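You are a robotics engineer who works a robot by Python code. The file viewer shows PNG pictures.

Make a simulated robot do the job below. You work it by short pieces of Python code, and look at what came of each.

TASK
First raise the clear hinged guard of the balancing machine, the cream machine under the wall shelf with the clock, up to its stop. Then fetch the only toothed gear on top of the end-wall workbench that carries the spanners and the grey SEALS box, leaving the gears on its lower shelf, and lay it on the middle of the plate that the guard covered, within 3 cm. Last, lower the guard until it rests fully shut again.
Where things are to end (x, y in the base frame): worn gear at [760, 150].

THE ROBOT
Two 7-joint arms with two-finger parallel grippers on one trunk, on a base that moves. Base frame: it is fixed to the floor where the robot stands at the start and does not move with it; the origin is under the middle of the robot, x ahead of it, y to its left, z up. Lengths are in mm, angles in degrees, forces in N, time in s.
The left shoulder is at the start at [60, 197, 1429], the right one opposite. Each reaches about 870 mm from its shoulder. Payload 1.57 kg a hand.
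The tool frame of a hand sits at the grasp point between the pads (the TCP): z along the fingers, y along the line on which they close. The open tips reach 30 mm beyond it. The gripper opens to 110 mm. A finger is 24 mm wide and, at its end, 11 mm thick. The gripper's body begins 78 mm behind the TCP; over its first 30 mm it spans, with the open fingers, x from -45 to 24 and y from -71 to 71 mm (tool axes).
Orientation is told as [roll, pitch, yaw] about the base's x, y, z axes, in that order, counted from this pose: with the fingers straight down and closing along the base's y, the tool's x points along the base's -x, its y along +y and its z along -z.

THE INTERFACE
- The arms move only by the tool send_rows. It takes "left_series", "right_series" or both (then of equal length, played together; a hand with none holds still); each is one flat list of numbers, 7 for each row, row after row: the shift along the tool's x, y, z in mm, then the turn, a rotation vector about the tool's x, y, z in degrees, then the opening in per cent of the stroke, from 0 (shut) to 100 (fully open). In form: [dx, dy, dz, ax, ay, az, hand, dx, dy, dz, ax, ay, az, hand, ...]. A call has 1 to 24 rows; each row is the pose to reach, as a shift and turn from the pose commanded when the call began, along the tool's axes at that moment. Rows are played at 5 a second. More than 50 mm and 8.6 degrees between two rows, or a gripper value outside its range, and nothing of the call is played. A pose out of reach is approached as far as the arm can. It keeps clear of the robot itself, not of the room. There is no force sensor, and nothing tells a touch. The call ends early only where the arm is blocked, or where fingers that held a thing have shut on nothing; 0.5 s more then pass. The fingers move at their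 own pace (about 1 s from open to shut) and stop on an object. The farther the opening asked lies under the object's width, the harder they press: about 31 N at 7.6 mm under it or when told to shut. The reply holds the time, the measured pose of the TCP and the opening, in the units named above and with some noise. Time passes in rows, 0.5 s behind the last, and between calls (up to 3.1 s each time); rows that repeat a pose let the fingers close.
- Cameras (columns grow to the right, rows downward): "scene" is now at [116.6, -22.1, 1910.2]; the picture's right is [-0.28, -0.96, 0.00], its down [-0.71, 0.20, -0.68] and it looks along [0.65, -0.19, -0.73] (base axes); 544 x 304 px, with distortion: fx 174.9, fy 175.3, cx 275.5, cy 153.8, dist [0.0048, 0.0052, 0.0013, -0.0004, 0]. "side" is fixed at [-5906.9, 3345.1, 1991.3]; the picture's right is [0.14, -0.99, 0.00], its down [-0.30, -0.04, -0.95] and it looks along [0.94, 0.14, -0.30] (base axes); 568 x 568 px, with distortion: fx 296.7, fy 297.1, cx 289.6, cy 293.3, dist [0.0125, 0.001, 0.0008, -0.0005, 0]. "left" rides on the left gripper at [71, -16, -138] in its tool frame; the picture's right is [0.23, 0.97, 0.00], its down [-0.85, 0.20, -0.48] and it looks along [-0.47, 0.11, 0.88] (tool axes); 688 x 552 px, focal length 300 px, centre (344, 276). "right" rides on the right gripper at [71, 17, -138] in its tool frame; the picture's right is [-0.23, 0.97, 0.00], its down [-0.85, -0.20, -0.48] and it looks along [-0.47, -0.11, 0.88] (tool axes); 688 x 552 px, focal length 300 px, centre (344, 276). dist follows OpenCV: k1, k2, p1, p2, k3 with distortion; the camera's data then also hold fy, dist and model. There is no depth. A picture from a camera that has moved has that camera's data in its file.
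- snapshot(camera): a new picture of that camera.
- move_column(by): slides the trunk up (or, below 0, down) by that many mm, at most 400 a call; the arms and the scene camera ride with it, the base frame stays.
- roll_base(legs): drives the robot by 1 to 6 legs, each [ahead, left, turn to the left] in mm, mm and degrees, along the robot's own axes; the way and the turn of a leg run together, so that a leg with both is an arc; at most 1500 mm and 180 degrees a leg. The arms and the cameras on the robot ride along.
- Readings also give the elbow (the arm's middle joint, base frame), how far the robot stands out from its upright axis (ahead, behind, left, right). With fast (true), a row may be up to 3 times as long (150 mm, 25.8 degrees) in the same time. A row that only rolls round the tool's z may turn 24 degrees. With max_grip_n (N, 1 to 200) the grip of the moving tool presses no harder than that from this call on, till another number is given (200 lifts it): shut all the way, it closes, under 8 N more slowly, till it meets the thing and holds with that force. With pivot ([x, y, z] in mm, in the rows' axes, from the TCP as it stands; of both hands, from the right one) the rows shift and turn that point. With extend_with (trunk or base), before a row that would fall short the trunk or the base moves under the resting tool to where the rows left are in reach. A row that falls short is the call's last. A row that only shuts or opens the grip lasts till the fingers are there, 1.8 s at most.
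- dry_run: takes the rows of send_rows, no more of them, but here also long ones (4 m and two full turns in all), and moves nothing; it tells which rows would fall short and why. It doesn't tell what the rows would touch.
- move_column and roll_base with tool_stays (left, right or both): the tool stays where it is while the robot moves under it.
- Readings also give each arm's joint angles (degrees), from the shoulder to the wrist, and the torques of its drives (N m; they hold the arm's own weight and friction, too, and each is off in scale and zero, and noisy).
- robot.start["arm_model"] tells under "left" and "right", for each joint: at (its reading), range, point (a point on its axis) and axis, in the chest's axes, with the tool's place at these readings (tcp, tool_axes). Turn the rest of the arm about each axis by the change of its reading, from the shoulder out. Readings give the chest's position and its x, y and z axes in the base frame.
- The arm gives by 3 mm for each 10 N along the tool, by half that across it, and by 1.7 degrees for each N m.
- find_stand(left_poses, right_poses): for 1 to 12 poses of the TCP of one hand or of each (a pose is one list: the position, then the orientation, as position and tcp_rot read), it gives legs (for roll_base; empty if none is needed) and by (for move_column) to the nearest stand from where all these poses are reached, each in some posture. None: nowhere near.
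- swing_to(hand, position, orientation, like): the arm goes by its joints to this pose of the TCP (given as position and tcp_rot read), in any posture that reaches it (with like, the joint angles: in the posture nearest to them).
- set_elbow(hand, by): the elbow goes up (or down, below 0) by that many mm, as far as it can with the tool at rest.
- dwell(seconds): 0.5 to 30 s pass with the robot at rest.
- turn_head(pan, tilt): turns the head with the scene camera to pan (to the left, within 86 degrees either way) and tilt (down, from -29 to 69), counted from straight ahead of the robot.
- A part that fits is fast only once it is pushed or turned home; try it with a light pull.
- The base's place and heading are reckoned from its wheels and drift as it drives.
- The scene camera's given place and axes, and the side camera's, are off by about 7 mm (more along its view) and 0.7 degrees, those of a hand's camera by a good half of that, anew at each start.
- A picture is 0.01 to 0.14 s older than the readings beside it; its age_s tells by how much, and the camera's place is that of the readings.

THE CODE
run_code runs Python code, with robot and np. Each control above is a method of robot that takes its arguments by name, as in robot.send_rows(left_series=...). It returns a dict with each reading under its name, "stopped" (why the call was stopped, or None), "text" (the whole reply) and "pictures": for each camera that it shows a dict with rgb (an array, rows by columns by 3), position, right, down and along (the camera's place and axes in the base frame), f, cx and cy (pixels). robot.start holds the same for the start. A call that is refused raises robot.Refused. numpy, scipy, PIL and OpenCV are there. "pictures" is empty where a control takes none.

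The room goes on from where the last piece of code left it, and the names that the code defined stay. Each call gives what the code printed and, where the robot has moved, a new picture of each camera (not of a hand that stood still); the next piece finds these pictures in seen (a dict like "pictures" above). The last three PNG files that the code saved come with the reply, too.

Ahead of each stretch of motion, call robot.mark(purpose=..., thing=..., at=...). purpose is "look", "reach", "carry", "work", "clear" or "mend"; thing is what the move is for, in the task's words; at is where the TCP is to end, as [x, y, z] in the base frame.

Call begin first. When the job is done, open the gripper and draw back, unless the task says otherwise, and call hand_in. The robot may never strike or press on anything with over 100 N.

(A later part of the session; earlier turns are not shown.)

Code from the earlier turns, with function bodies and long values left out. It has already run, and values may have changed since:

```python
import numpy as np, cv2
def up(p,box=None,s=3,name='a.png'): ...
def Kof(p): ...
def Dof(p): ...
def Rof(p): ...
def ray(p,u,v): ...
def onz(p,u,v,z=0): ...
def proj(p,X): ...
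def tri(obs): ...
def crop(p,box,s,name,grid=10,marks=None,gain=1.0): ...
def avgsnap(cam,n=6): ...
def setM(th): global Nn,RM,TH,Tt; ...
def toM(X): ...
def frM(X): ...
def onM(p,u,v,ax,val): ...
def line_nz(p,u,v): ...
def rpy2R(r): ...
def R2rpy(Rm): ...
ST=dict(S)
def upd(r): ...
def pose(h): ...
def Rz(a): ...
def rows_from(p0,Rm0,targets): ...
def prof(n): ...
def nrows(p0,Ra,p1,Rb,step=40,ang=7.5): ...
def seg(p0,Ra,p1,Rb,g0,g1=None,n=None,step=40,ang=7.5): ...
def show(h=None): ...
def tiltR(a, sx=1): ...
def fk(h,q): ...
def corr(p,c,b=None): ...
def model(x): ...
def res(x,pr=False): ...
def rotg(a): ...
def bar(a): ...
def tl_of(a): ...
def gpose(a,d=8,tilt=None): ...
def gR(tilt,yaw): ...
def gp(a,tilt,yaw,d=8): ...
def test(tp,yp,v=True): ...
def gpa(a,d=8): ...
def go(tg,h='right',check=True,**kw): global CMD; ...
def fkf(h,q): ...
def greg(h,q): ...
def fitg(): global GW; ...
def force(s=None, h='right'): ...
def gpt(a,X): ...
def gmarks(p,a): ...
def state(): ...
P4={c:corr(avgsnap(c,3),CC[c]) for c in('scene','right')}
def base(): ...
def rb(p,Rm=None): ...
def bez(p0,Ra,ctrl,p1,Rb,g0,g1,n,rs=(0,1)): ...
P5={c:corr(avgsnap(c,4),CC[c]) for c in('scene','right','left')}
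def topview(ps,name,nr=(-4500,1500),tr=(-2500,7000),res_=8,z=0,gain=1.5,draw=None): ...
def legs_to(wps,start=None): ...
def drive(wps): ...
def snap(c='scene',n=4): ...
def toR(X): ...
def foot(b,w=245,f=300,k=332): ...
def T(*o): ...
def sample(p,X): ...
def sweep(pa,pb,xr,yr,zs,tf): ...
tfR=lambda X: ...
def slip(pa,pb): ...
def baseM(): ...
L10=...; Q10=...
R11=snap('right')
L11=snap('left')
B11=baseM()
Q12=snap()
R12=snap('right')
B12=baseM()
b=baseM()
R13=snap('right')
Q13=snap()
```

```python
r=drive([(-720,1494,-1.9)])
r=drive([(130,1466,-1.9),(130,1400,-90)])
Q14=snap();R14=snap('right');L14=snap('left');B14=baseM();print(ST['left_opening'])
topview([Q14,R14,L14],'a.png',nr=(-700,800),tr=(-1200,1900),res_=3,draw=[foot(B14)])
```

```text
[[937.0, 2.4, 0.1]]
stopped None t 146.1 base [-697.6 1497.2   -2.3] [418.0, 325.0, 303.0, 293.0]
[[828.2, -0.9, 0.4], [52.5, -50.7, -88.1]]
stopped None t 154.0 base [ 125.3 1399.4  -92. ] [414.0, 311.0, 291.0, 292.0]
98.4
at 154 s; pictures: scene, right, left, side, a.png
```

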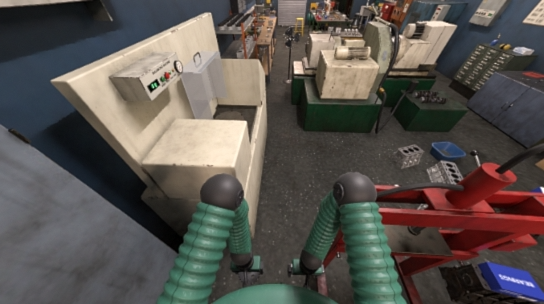

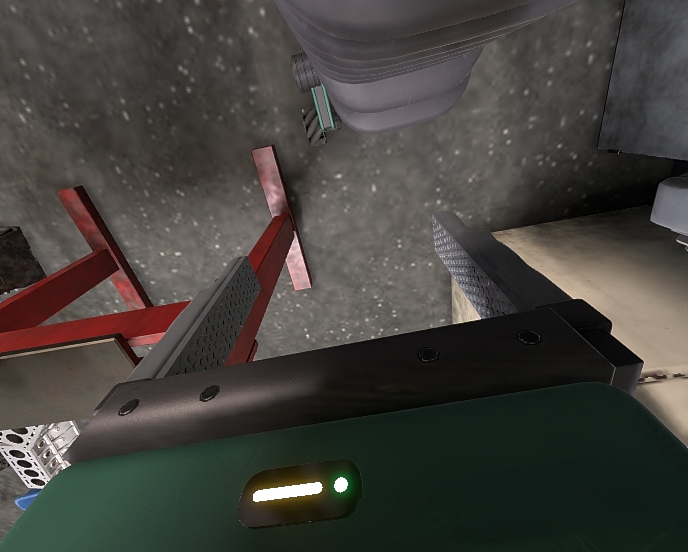

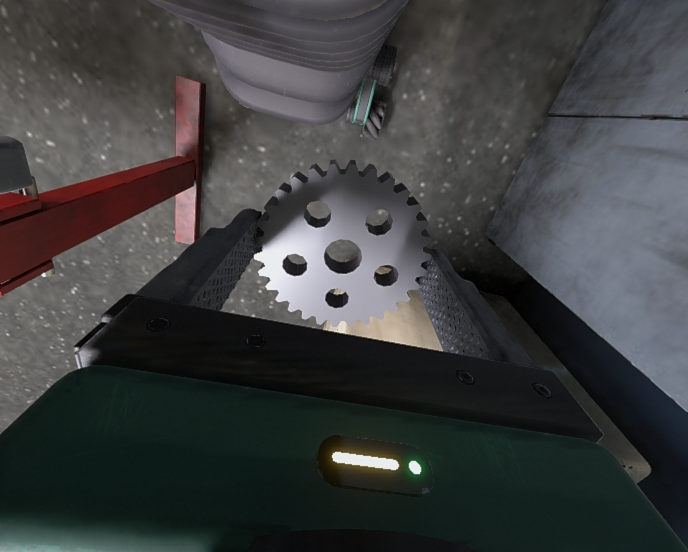

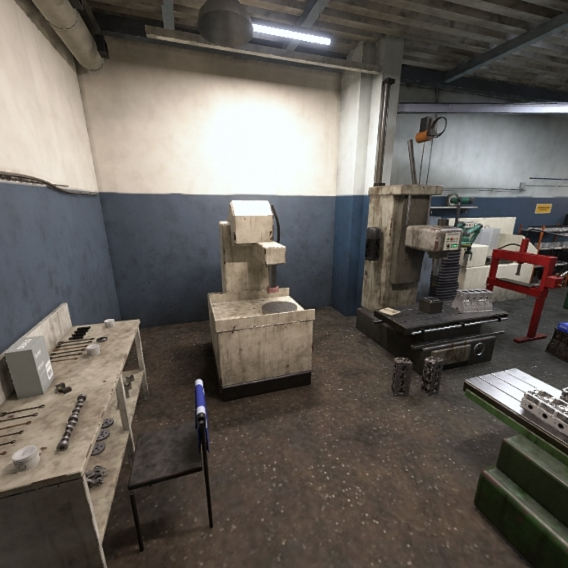

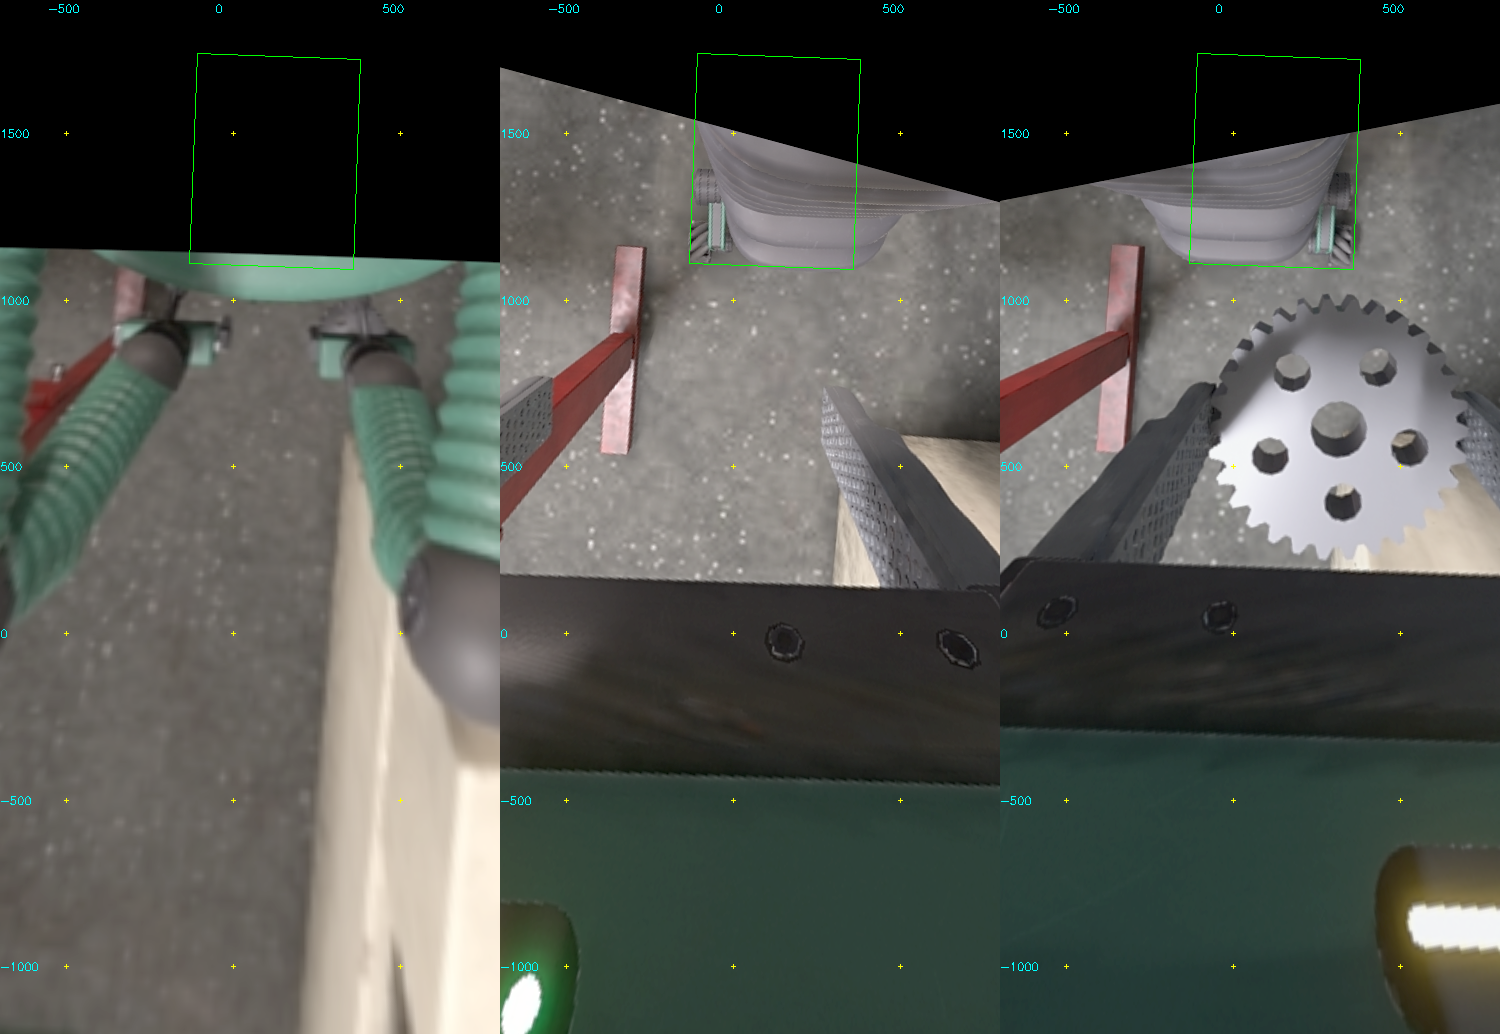

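```python
# plate from the earlier pictures (old frame)
def ring(p,pts,z): 
    X=np.array([onM(p,*q,2,z)[:2] for q in pts]);s=np.linalg.lstsq(np.c_[2*X,np.ones(len(X))],(X**2).sum(1),rcond=None)[0];return s[:2],round(np.sqrt(s[2]+s[:2]@s[:2]),1)
for z in (870,890,910): print(z,ring(P5['scene'],[(257.7,195),(280,175.7),(302.9,197),(282,216.5)],z),ring(P4['right'],[(0,160),(68,183),(111,248),(62,323),(10,337)],z))
OM=np.zeros(3)
cur=np.array([onz(R14,273,145,30),onz(R14,311,288,30),onz(L14,205,83,0),onz(L14,194,244,0)]);print(toM(cur))
e1=frM([305,150,0]);e2=frM([205,-1150,0])
def toM(X): return (np.array(X,float)-OM)@RM.T
def frM(X): return np.array(X,float)@RM+OM
def onM(p,u,v,ax,val):
    o,d=ray(p,u,v);o=toM(o);d=RM@d;return o+d*(val-o[ax])/d[ax]
def force(s=None,h='right'):
    s=s or ST;q=s[h+'_joint angles'];tq=np.array(s[h+'_joint torques'])-greg(h,q)@GW
    p,Rm,pts,ax=fkf(h,q);J=np.array([np.cross(ax[i],p-pts[i])/1000 for i in range(7)]);w=1/np.array([.5,.6,.4,.4,.25,.25,.2])
    F=np.linalg.lstsq(J*w[:,None],tq*w,rcond=None)[0];return RM@(np.array(s['chest axes']).T@F)
setM(np.radians(27.4-4.4))
OM=np.r_[cur.mean(0)[:2],0]-np.array([-181,886,0.])@RM
print(toM(cur),toM(e1),toM(e2),baseM())
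crop(Q14,(150,30,330,180),6,'a.png',marks=gmarks(Q14,88))
```

```text
870 (array([ 768.8, -218. ]), np.float64(157.9)) (array([ 743.6, -215.6]), np.float64(160.1))
890 (array([ 758.2, -214.5]), np.float64(155.0)) (array([ 742.7, -213.7]), np.float64(156.2))
910 (array([ 747.6, -211. ]), np.float64(152.1)) (array([ 741.8, -211.9]), np.float64(152.2))
[[-257.8 1158.3   30. ]
 [-313.2  550.3   30. ]
 [-267.8 1163.     0. ]
 [-330.5  549.     0. ]]
[[-169.8 1190.9   30. ]
 [-178.4  580.4   30. ]
 [-180.1 1194.8    0. ]
 [-195.6  577.8    0. ]] [468.7 228.7   0. ] [  468.7 -1075.1     0. ] [ 193.6 1460.7  -87.6]
at 154 s; pictures: a.png
```

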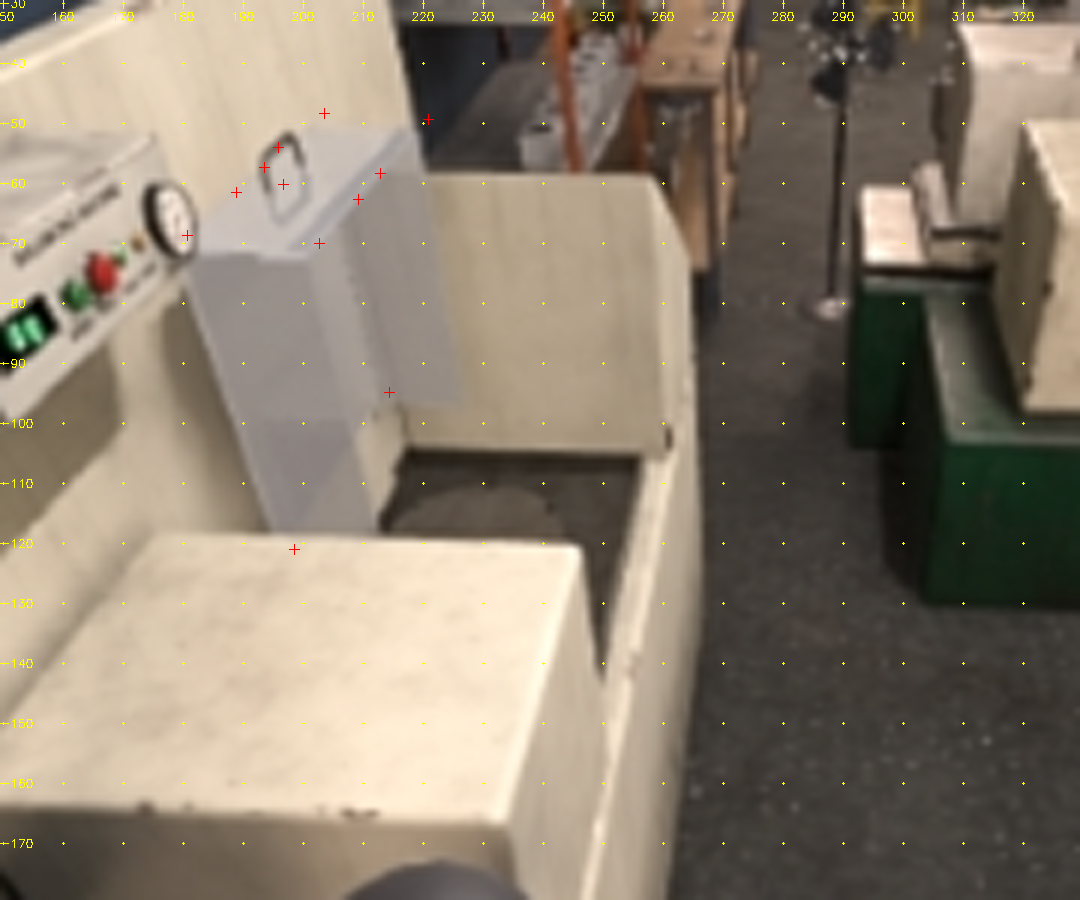

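```python
def virt(b,pM,RMt):
    Rv=Rz(b[2]);return rb(Rv.T@(np.array(pM,float)-[b[0],b[1],0]),Rv.T@RMt)
CMD=pose('left')
for tb in (80,120,160):
  for t0,t1 in ((45,25),(50,35)):
    b=(135,tb,-90)
    seq=[([450,-200,1080],tiltR(90)),([742,-210,1030],tiltR(90)),([742,-210,945],tiltR(90)),([700,-210,1050],tiltR(90)),([600,-210,1300],tiltR(70)),([660,-210,1560],tiltR(55)),(bar(88)-80*tiltR(t0)[:,2],tiltR(t0))]
    for a in np.linspace(88,0,15):
        Rm=tiltR(np.interp(a,[0,88],[t1,t0]));seq.append((bar(a)-8*Rm[:,2],Rm))
    print(tb,t0,t1,robot.dry_run(left_series=rows_from(*CMD,[(*virt(b,p,Rm),0) for p,Rm in seq]))['text'][:220])
```

```text
80 45 25 left hand would fall short: row 15, 16, 17, 18 (row 15: joint 4 at its end (1 is at the shoulder); short by 57.0 mm and 2.0 degrees; another posture of the arm reaches the last pose; with extend_with the robot looks for 
80 50 35 left hand would fall short: row 15, 16, 17, 18 (row 15: joint 4 at its end (1 is at the shoulder); short by 33.0 mm and 1.0 degrees; another posture of the arm reaches the last pose; with extend_with the robot looks for 
120 45 25 every row is in reach
120 50 35 every row is in reach
160 45 25 every row is in reach
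160 50 35 every row is in reach
at 154 s; pictures: scene, side
```

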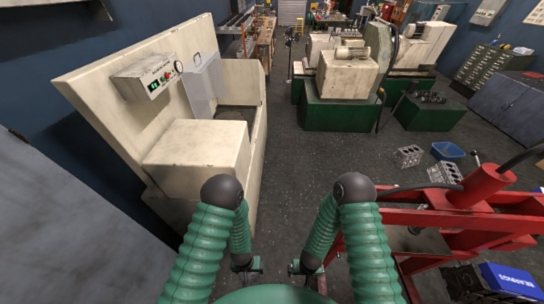

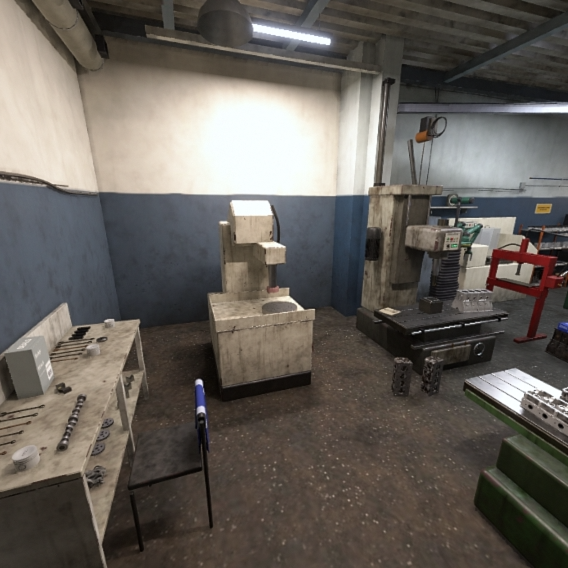

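```python
PL=np.array([742,-210,917.])
robot.mark(purpose='carry',thing='toothed gear, to the plate of the balancing machine',at=[float(x) for x in frM(PL+[0,0,30])])
r=drive([(142,1090,-90)])
Q15=snap();R15=snap('right');L15=snap('left');B15=baseM()
topview([Q15,R15,L15],'a.png',nr=(-600,900),tr=(-600,1600),res_=3,draw=[foot(B15),foot((140,500,-90))])
```

```text
[[369.6, -59.4, -2.4]]
stopped None t 156.9 base [ 140.4 1091.1  -90.2] [416.0, 309.0, 291.0, 294.0]
at 157 s; pictures: scene, right, left, side, a.png
```

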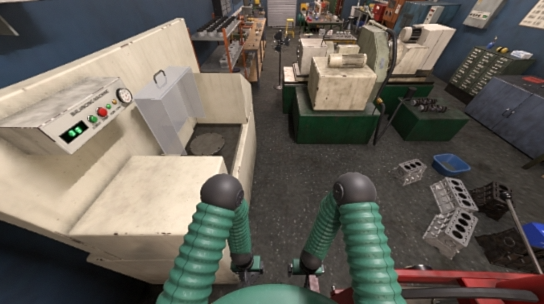

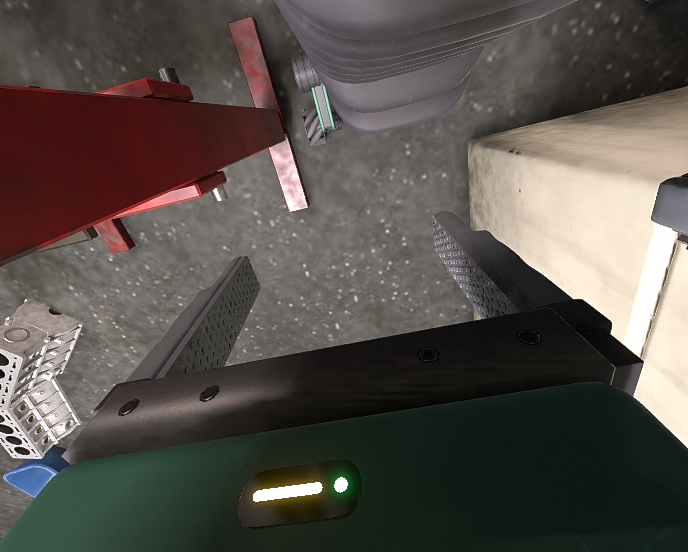

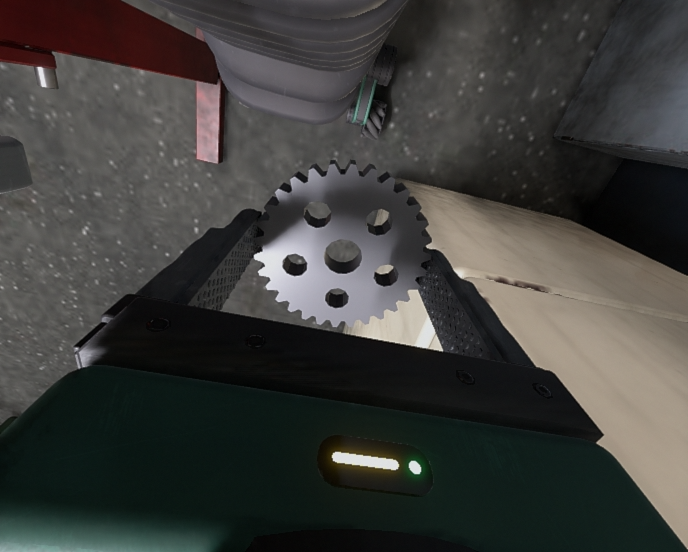

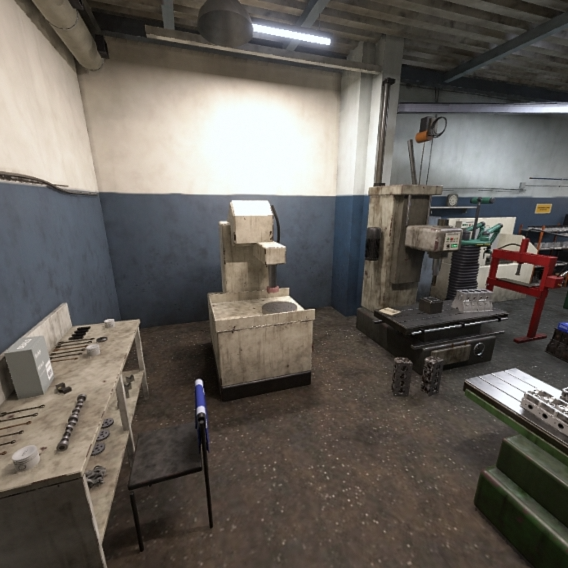

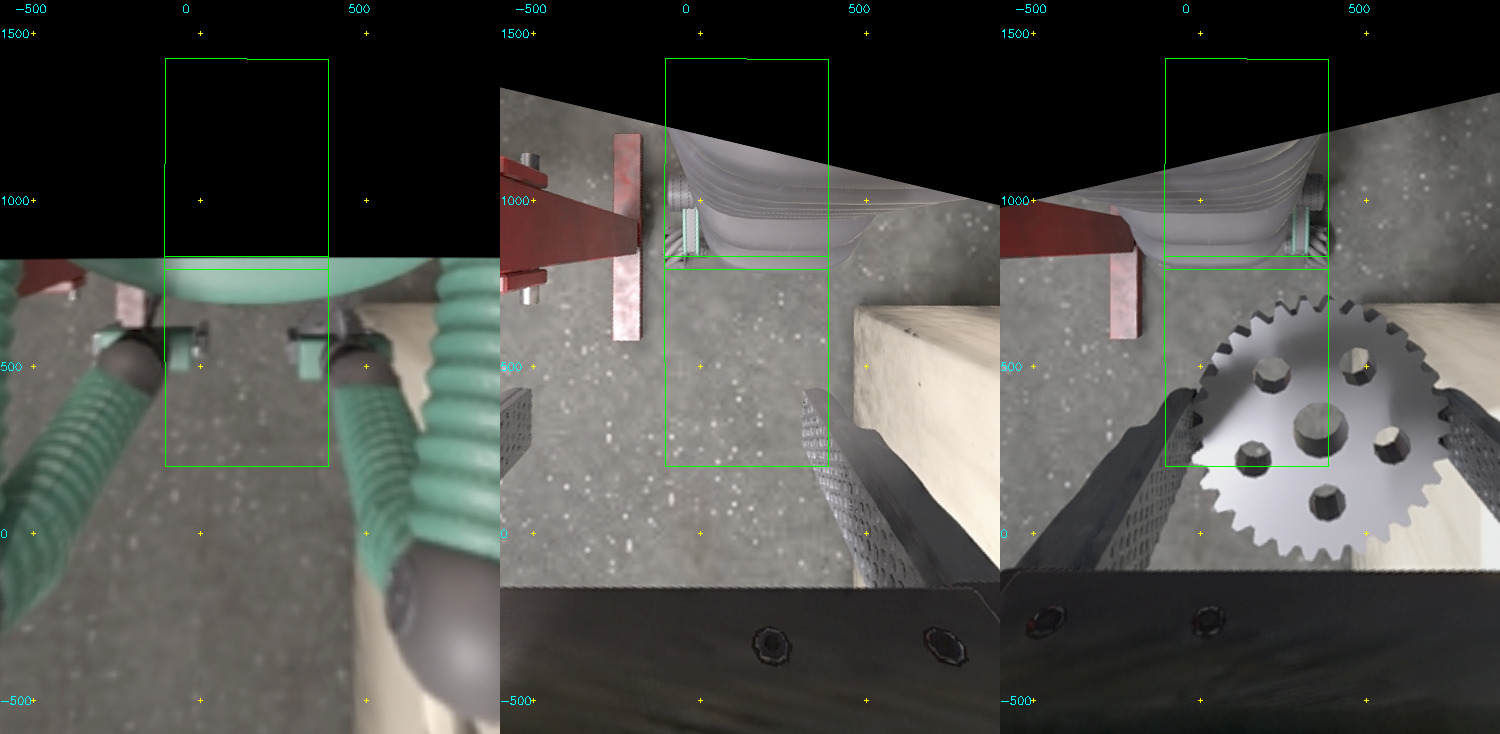

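```python
r=drive([(138,160,-90.1)])
upd(robot.turn_head(pan=55,tilt=48))
Q16=snap();R16=snap('right');L16=snap('left');B16=baseM()
circ=lambda c,r_,n=12:[frM(np.array(c)+[r_*np.cos(a),r_*np.sin(a),0]) for a in np.linspace(0,2*np.pi,n,endpoint=False)]
crop(Q16,(170,50,390,240),6,'a.png',marks=np.vstack([gmarks(Q16,88),proj(Q16,circ(PL,151))]))
```

```text
[[931.1, 0.1, 0.1]]
stopped None t 162.0 base [149.4 156.6 -89.2] [413.0, 308.0, 290.0, 294.0]
at 164 s; pictures: scene, right, left, side, a.png
```

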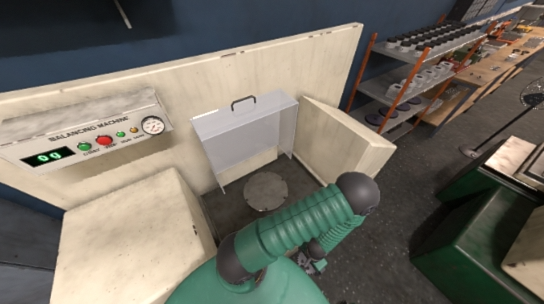

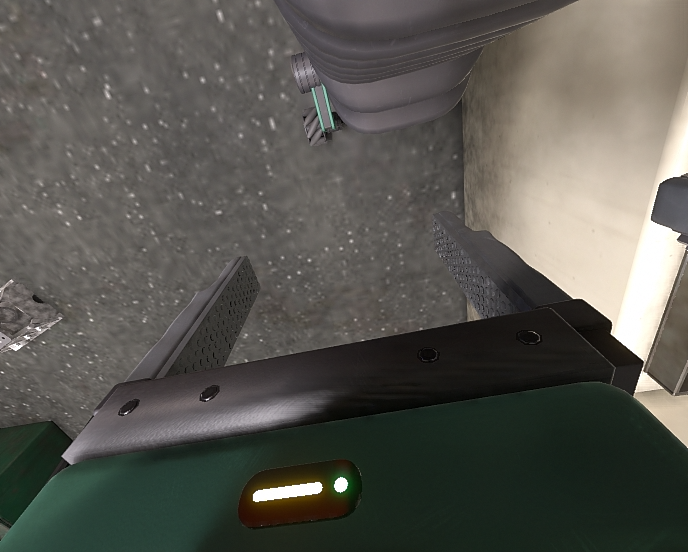

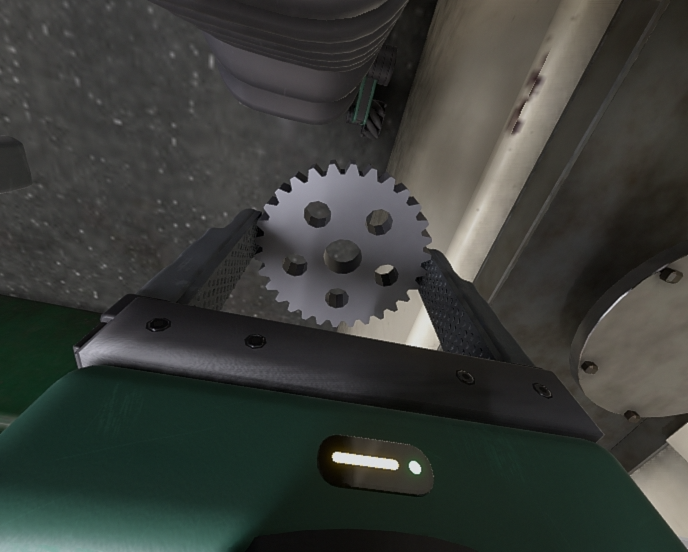

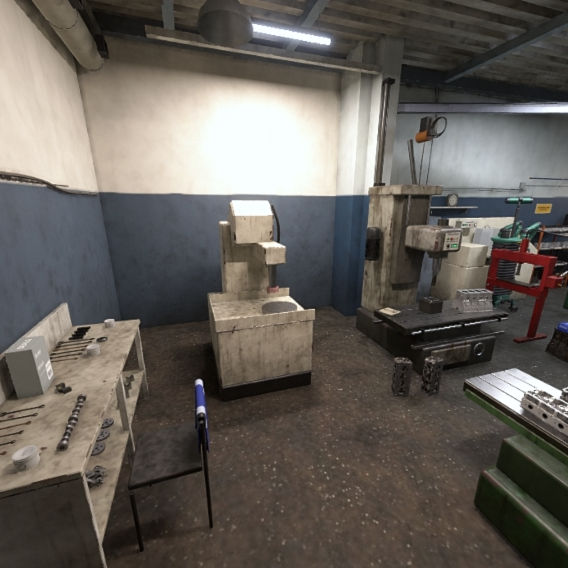

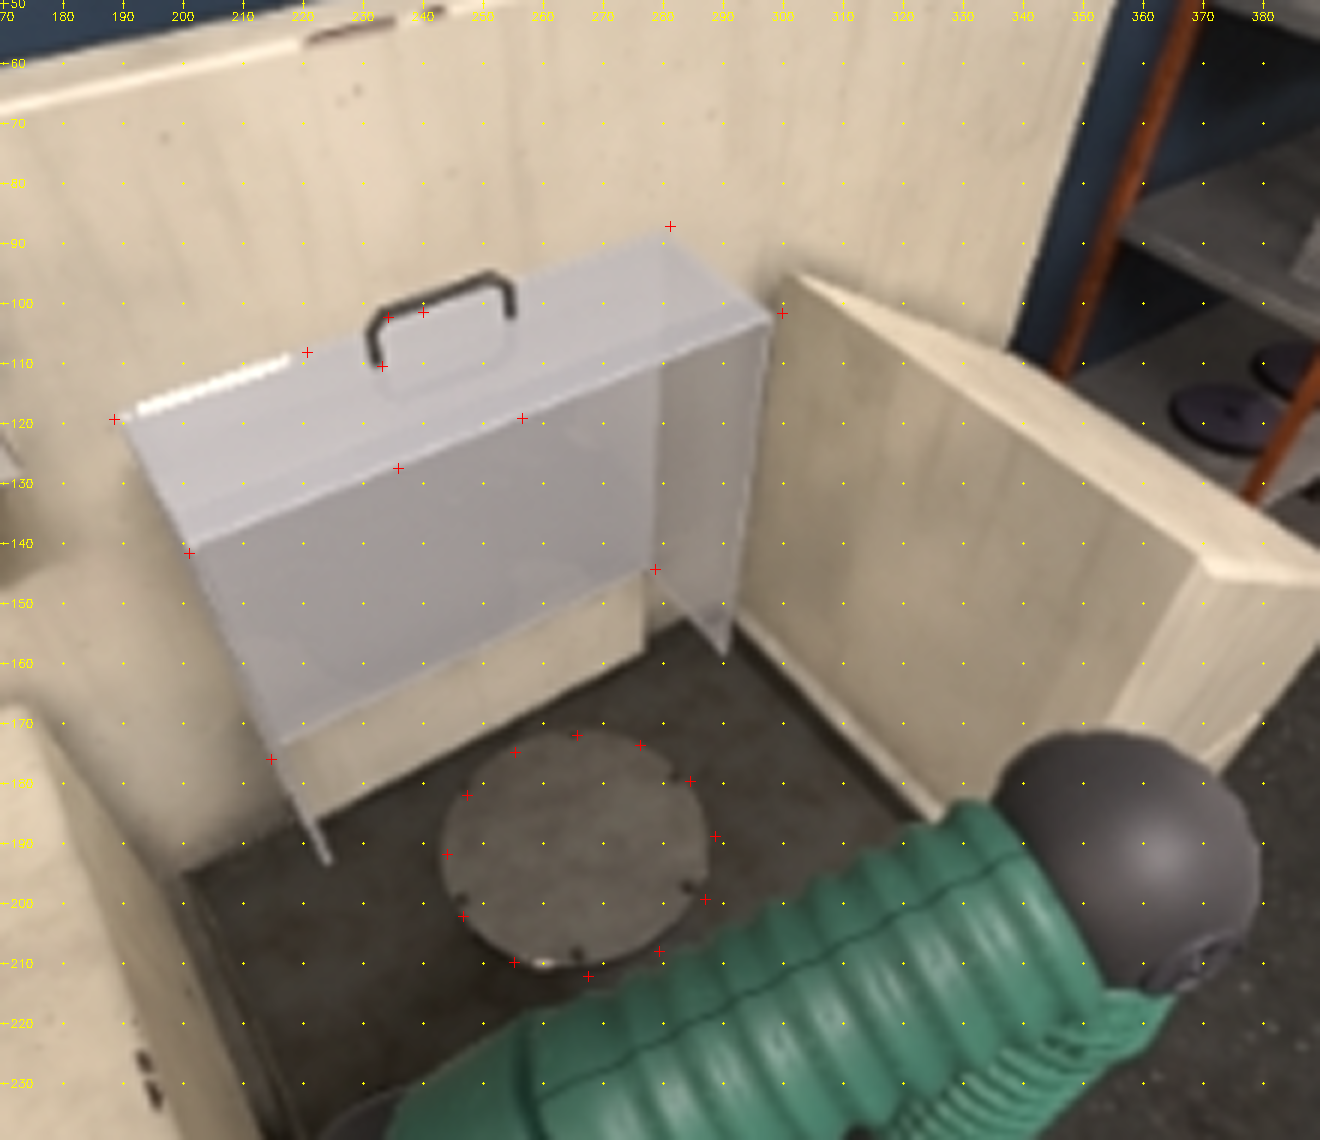

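```python
c,rr=ring(Q16,[(243,191),(265,171),(287.7,191),(265,210.7)],917);print(c,rr)
print(ring(L16,[(687,255),(620,294),(580,355),(590,400),(650,418)],917))
RP=RM.T@tiltR(90)
CMD=pose('left')
pa=frM([c[0],c[1],1005])
r,e=go(bez(*CMD,[frM([620,-205,1085])],pa,RP,0,0,14),h='left');print(force(h='left'),toM(ST['left_elbow']))
LP=snap('left')
crop(LP,(0,0,688,420),2,'a.png',grid=20,gain=1.4,marks=proj(LP,circ([c[0],c[1],917],151)))
```

```text
[ 754.3 -208.7] 151.0
(array([ 750.7, -209.7]), np.float64(148.4))
t 167.0 stop None M [ 755.4 -207.7 1002.8] err tool [1.  1.  2.2] [-0.  -0.1 -0.3] open 98.4 tq [-0.38, -21.66, 1.5, -5.31, -0.06, 0.0, 0.02]
[0.2 0.3 7.4] [ 611.6  -61.6 1493.8]
at 167 s; pictures: scene, left, side, a.png
```

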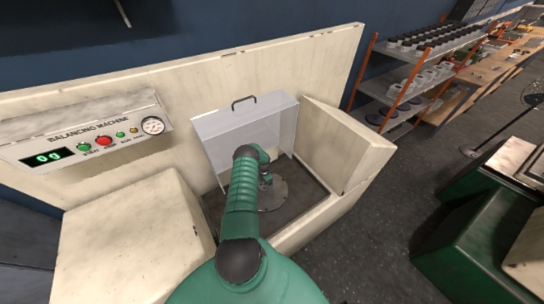

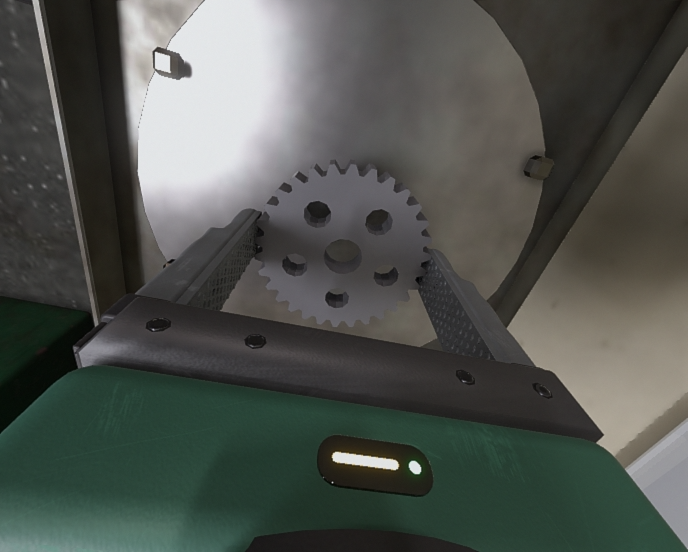

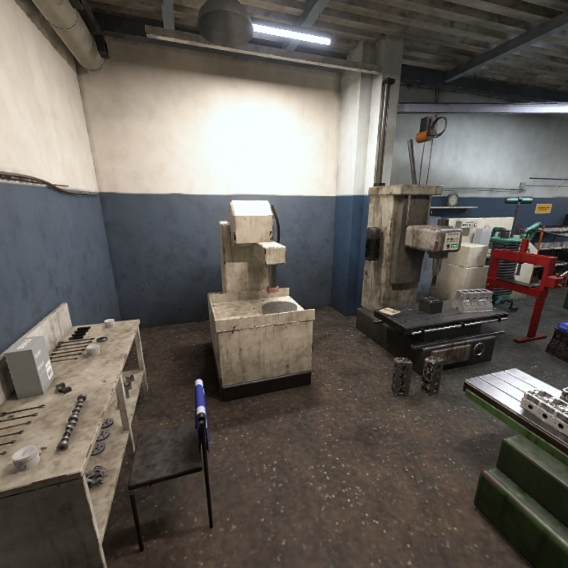

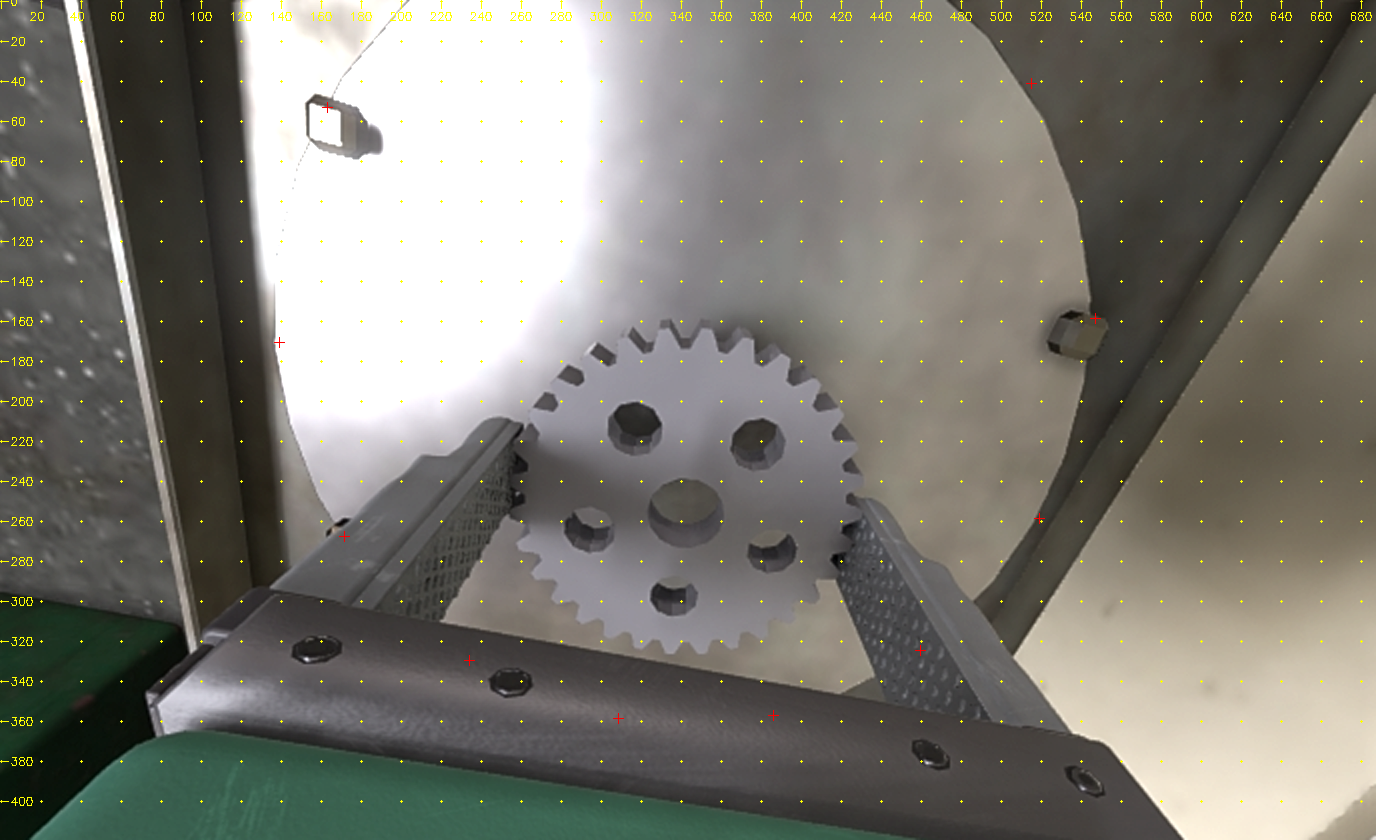

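```python
ptsP=[(203,0),(172,37),(143,103),(137,168),(147,222),(160,256),(425,342),(496,286),(521,251),(538,205),(545,150),(538,102),(520,55),(474,0)]
for z in (905,910,915,920,925): print(z,ring(LP,ptsP,z),ring(L16,[(687,255),(620,294),(580,355),(590,400),(650,418)],z),ring(Q16,[(243,191),(265,171),(287.7,191),(265,210.7)],z))
print(T((LP,171,63),(L16,671,275)))
print(sweep(L16,LP,(660,740),(-150,-110),np.arange(890,940,1.),frM))
crop(L16,(550,235,688,440),5,'a.png',gain=1.6,marks=proj(L16,circ([753,-208.7,917],150.5,36)))
p,Rm=pose('left');o,d=ray(LP,342.5,256);o=Rm.T@(o-p);d=Rm.T@d;gin=o+d*(15-o[2])/d[2];print('gear in tool',gin)
```

```text
905 (array([ 753., -213.]), np.float64(158.6)) (array([ 771.1, -215.4]), np.float64(154.5)) (array([ 760.5, -211.9]), np.float64(152.7))
910 (array([ 752.7, -211.5]), np.float64(155.3)) (array([ 762.6, -213. ]), np.float64(152.0)) (array([ 757.9, -210.6]), np.float64(152.0))
915 (array([ 752.3, -209.9]), np.float64(151.9)) (array([ 754.1, -210.6]), np.float64(149.4)) (array([ 755.4, -209.3]), np.float64(151.3))
920 (array([ 752. , -208.3]), np.float64(148.6)) (array([ 745.6, -208.3]), np.float64(146.9)) (array([ 752.8, -207.9]), np.float64(150.5))
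925 (array([ 751.7, -206.8]), np.float64(145.3)) (array([ 737.1, -205.9]), np.float64(144.4)) (array([ 750.2, -206.6]), np.float64(149.8))
(array([ 631.8, -137. ,  924.5]), [0.2, 0.2])
numpy/lib/_function_base_impl.py:3065: RuntimeWarning: invalid value encountered in divide
  c /= stddev[:, None]
numpy/lib/_function_base_impl.py:3066: RuntimeWarning: invalid value encountered in divide
  c /= stddev[None, :]
(np.float64(930.0), np.float64(nan))
gear in tool [-0.7 -1.3 15. ]
at 167 s; pictures: a.png
```

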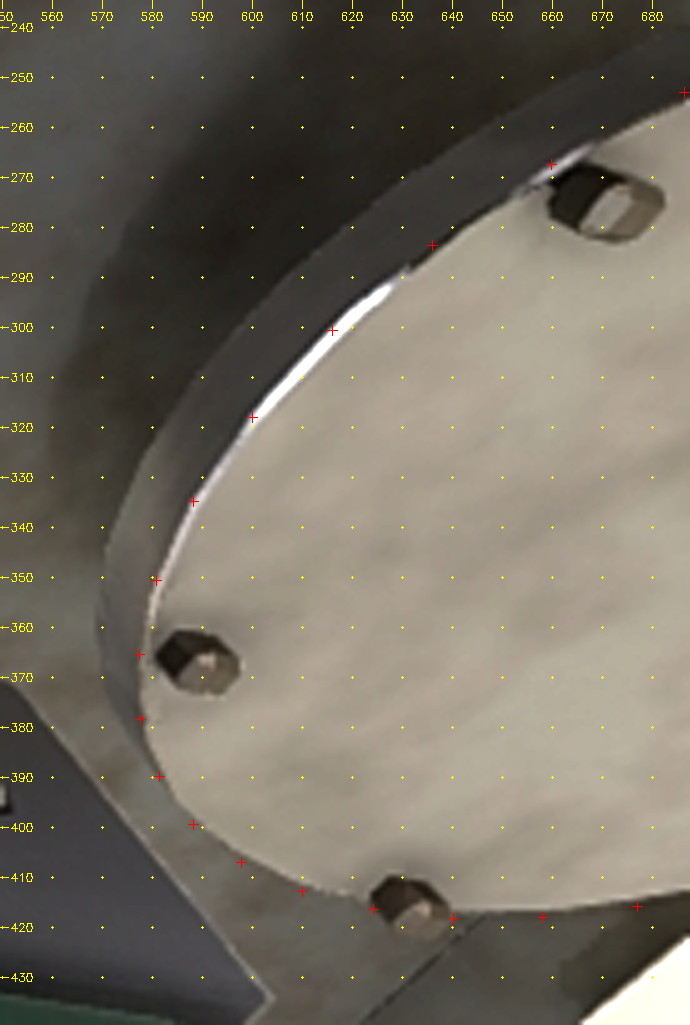

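```python
PLn=np.array([752.2,-209.3,917])
CMD=pose('left')
pd=frM(PLn+[0,0,28.5])-RP@np.array([gin[0],gin[1],0])
robot.mark(purpose='carry',thing='toothed gear, onto the middle of the plate',at=[float(x) for x in pd])
tg=[(CMD[0]+(pd-CMD[0])*s,RP,0) for s in (.15,.42,.68,.85,.95,1)]
r,e=go(tg,h='left');print(force(h='left'))
LQ=snap('left')
crop(LQ,(200,120,490,360),4,'a.png',grid=20,gain=1.4,marks=proj(LQ,[frM(PLn+[0,0,15])]))
```

```text
t 168.7 stop None M [ 754.1 -210.5  950. ] err tool [-1.9  0.6 -4.5] [0.1 0.  0.2] open 98.4 tq [0.4, -16.2, 1.41, -4.06, 0.2, 0.24, 0.02]
[-0.1  0.2 -2. ]
at 169 s; pictures: scene, left, side, a.png
```

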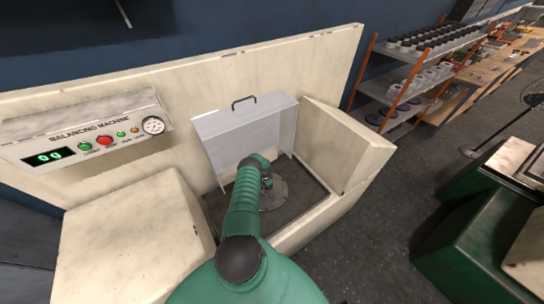

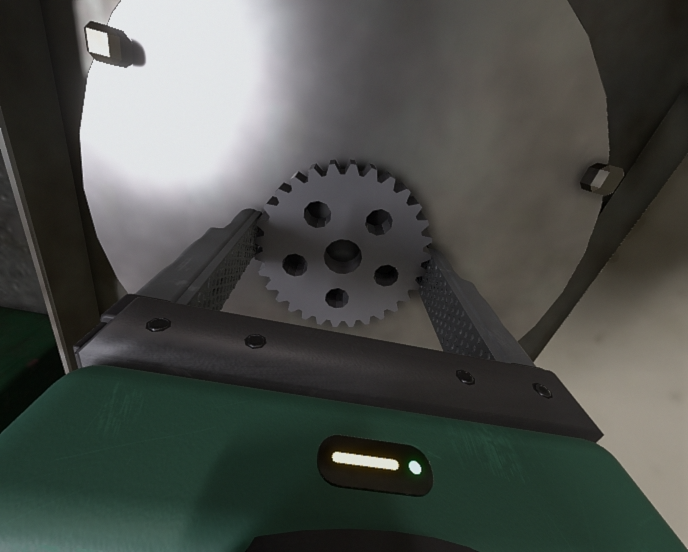

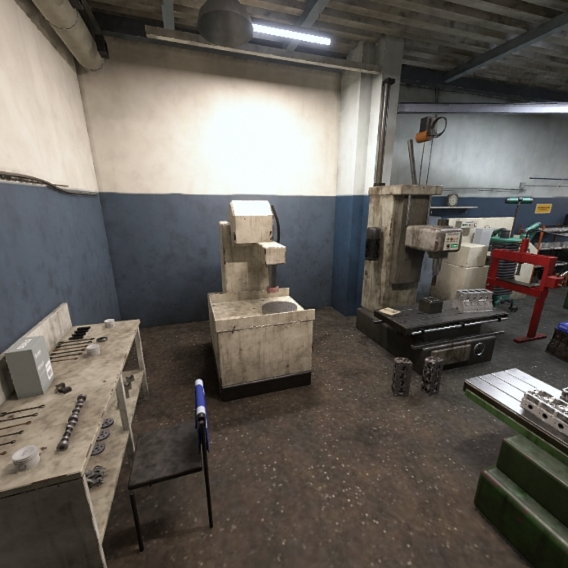

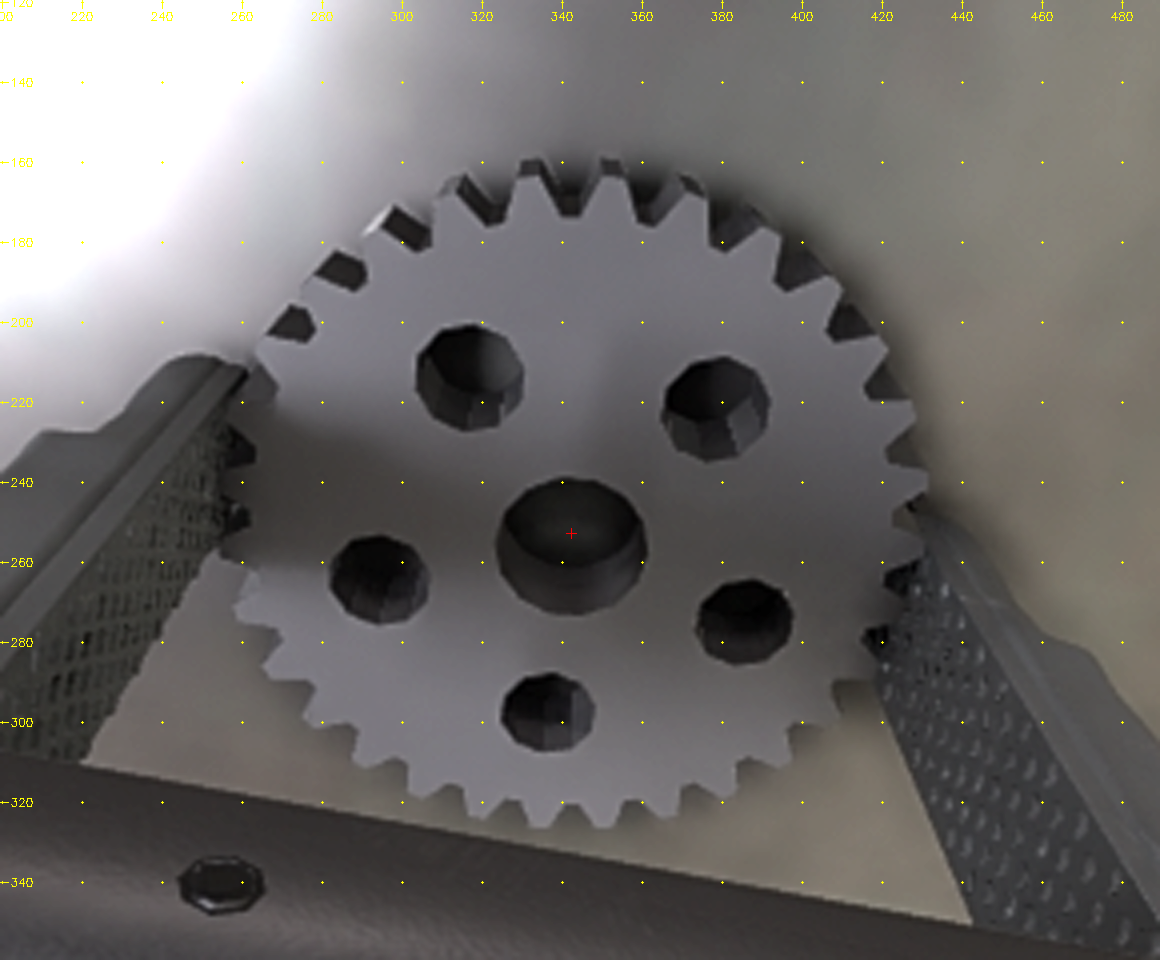

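```python
pu=CMD[0]+[0,0,85]
robot.mark(purpose='clear',thing='toothed gear on the plate',at=[float(x) for x in pu])
r,e=go([(*CMD,100)]+seg(*CMD,pu,RP,100,n=4),h='left');print(force(h='left'))
LR=snap('left')
crop(LR,(0,0,688,420),2,'a.png',grid=20,gain=1.4,marks=proj(LR,circ(PLn,150.5)+[frM(PLn+[0,0,15])]))
crop(P5['scene'],(205,85,365,265),6,'b.png')
```

```text
t 171.1 stop None M [ 753.  -211.2 1031.6] err tool [-2.6 -0.4 -1.1] [0.1 0.  0.6] open 110.1 tq [0.0, -18.11, 1.08, -4.07, -0.09, -0.03, 0.08]
[0.4 0.4 0.2]
at 171 s; pictures: scene, left, side, a.png, b.png
```

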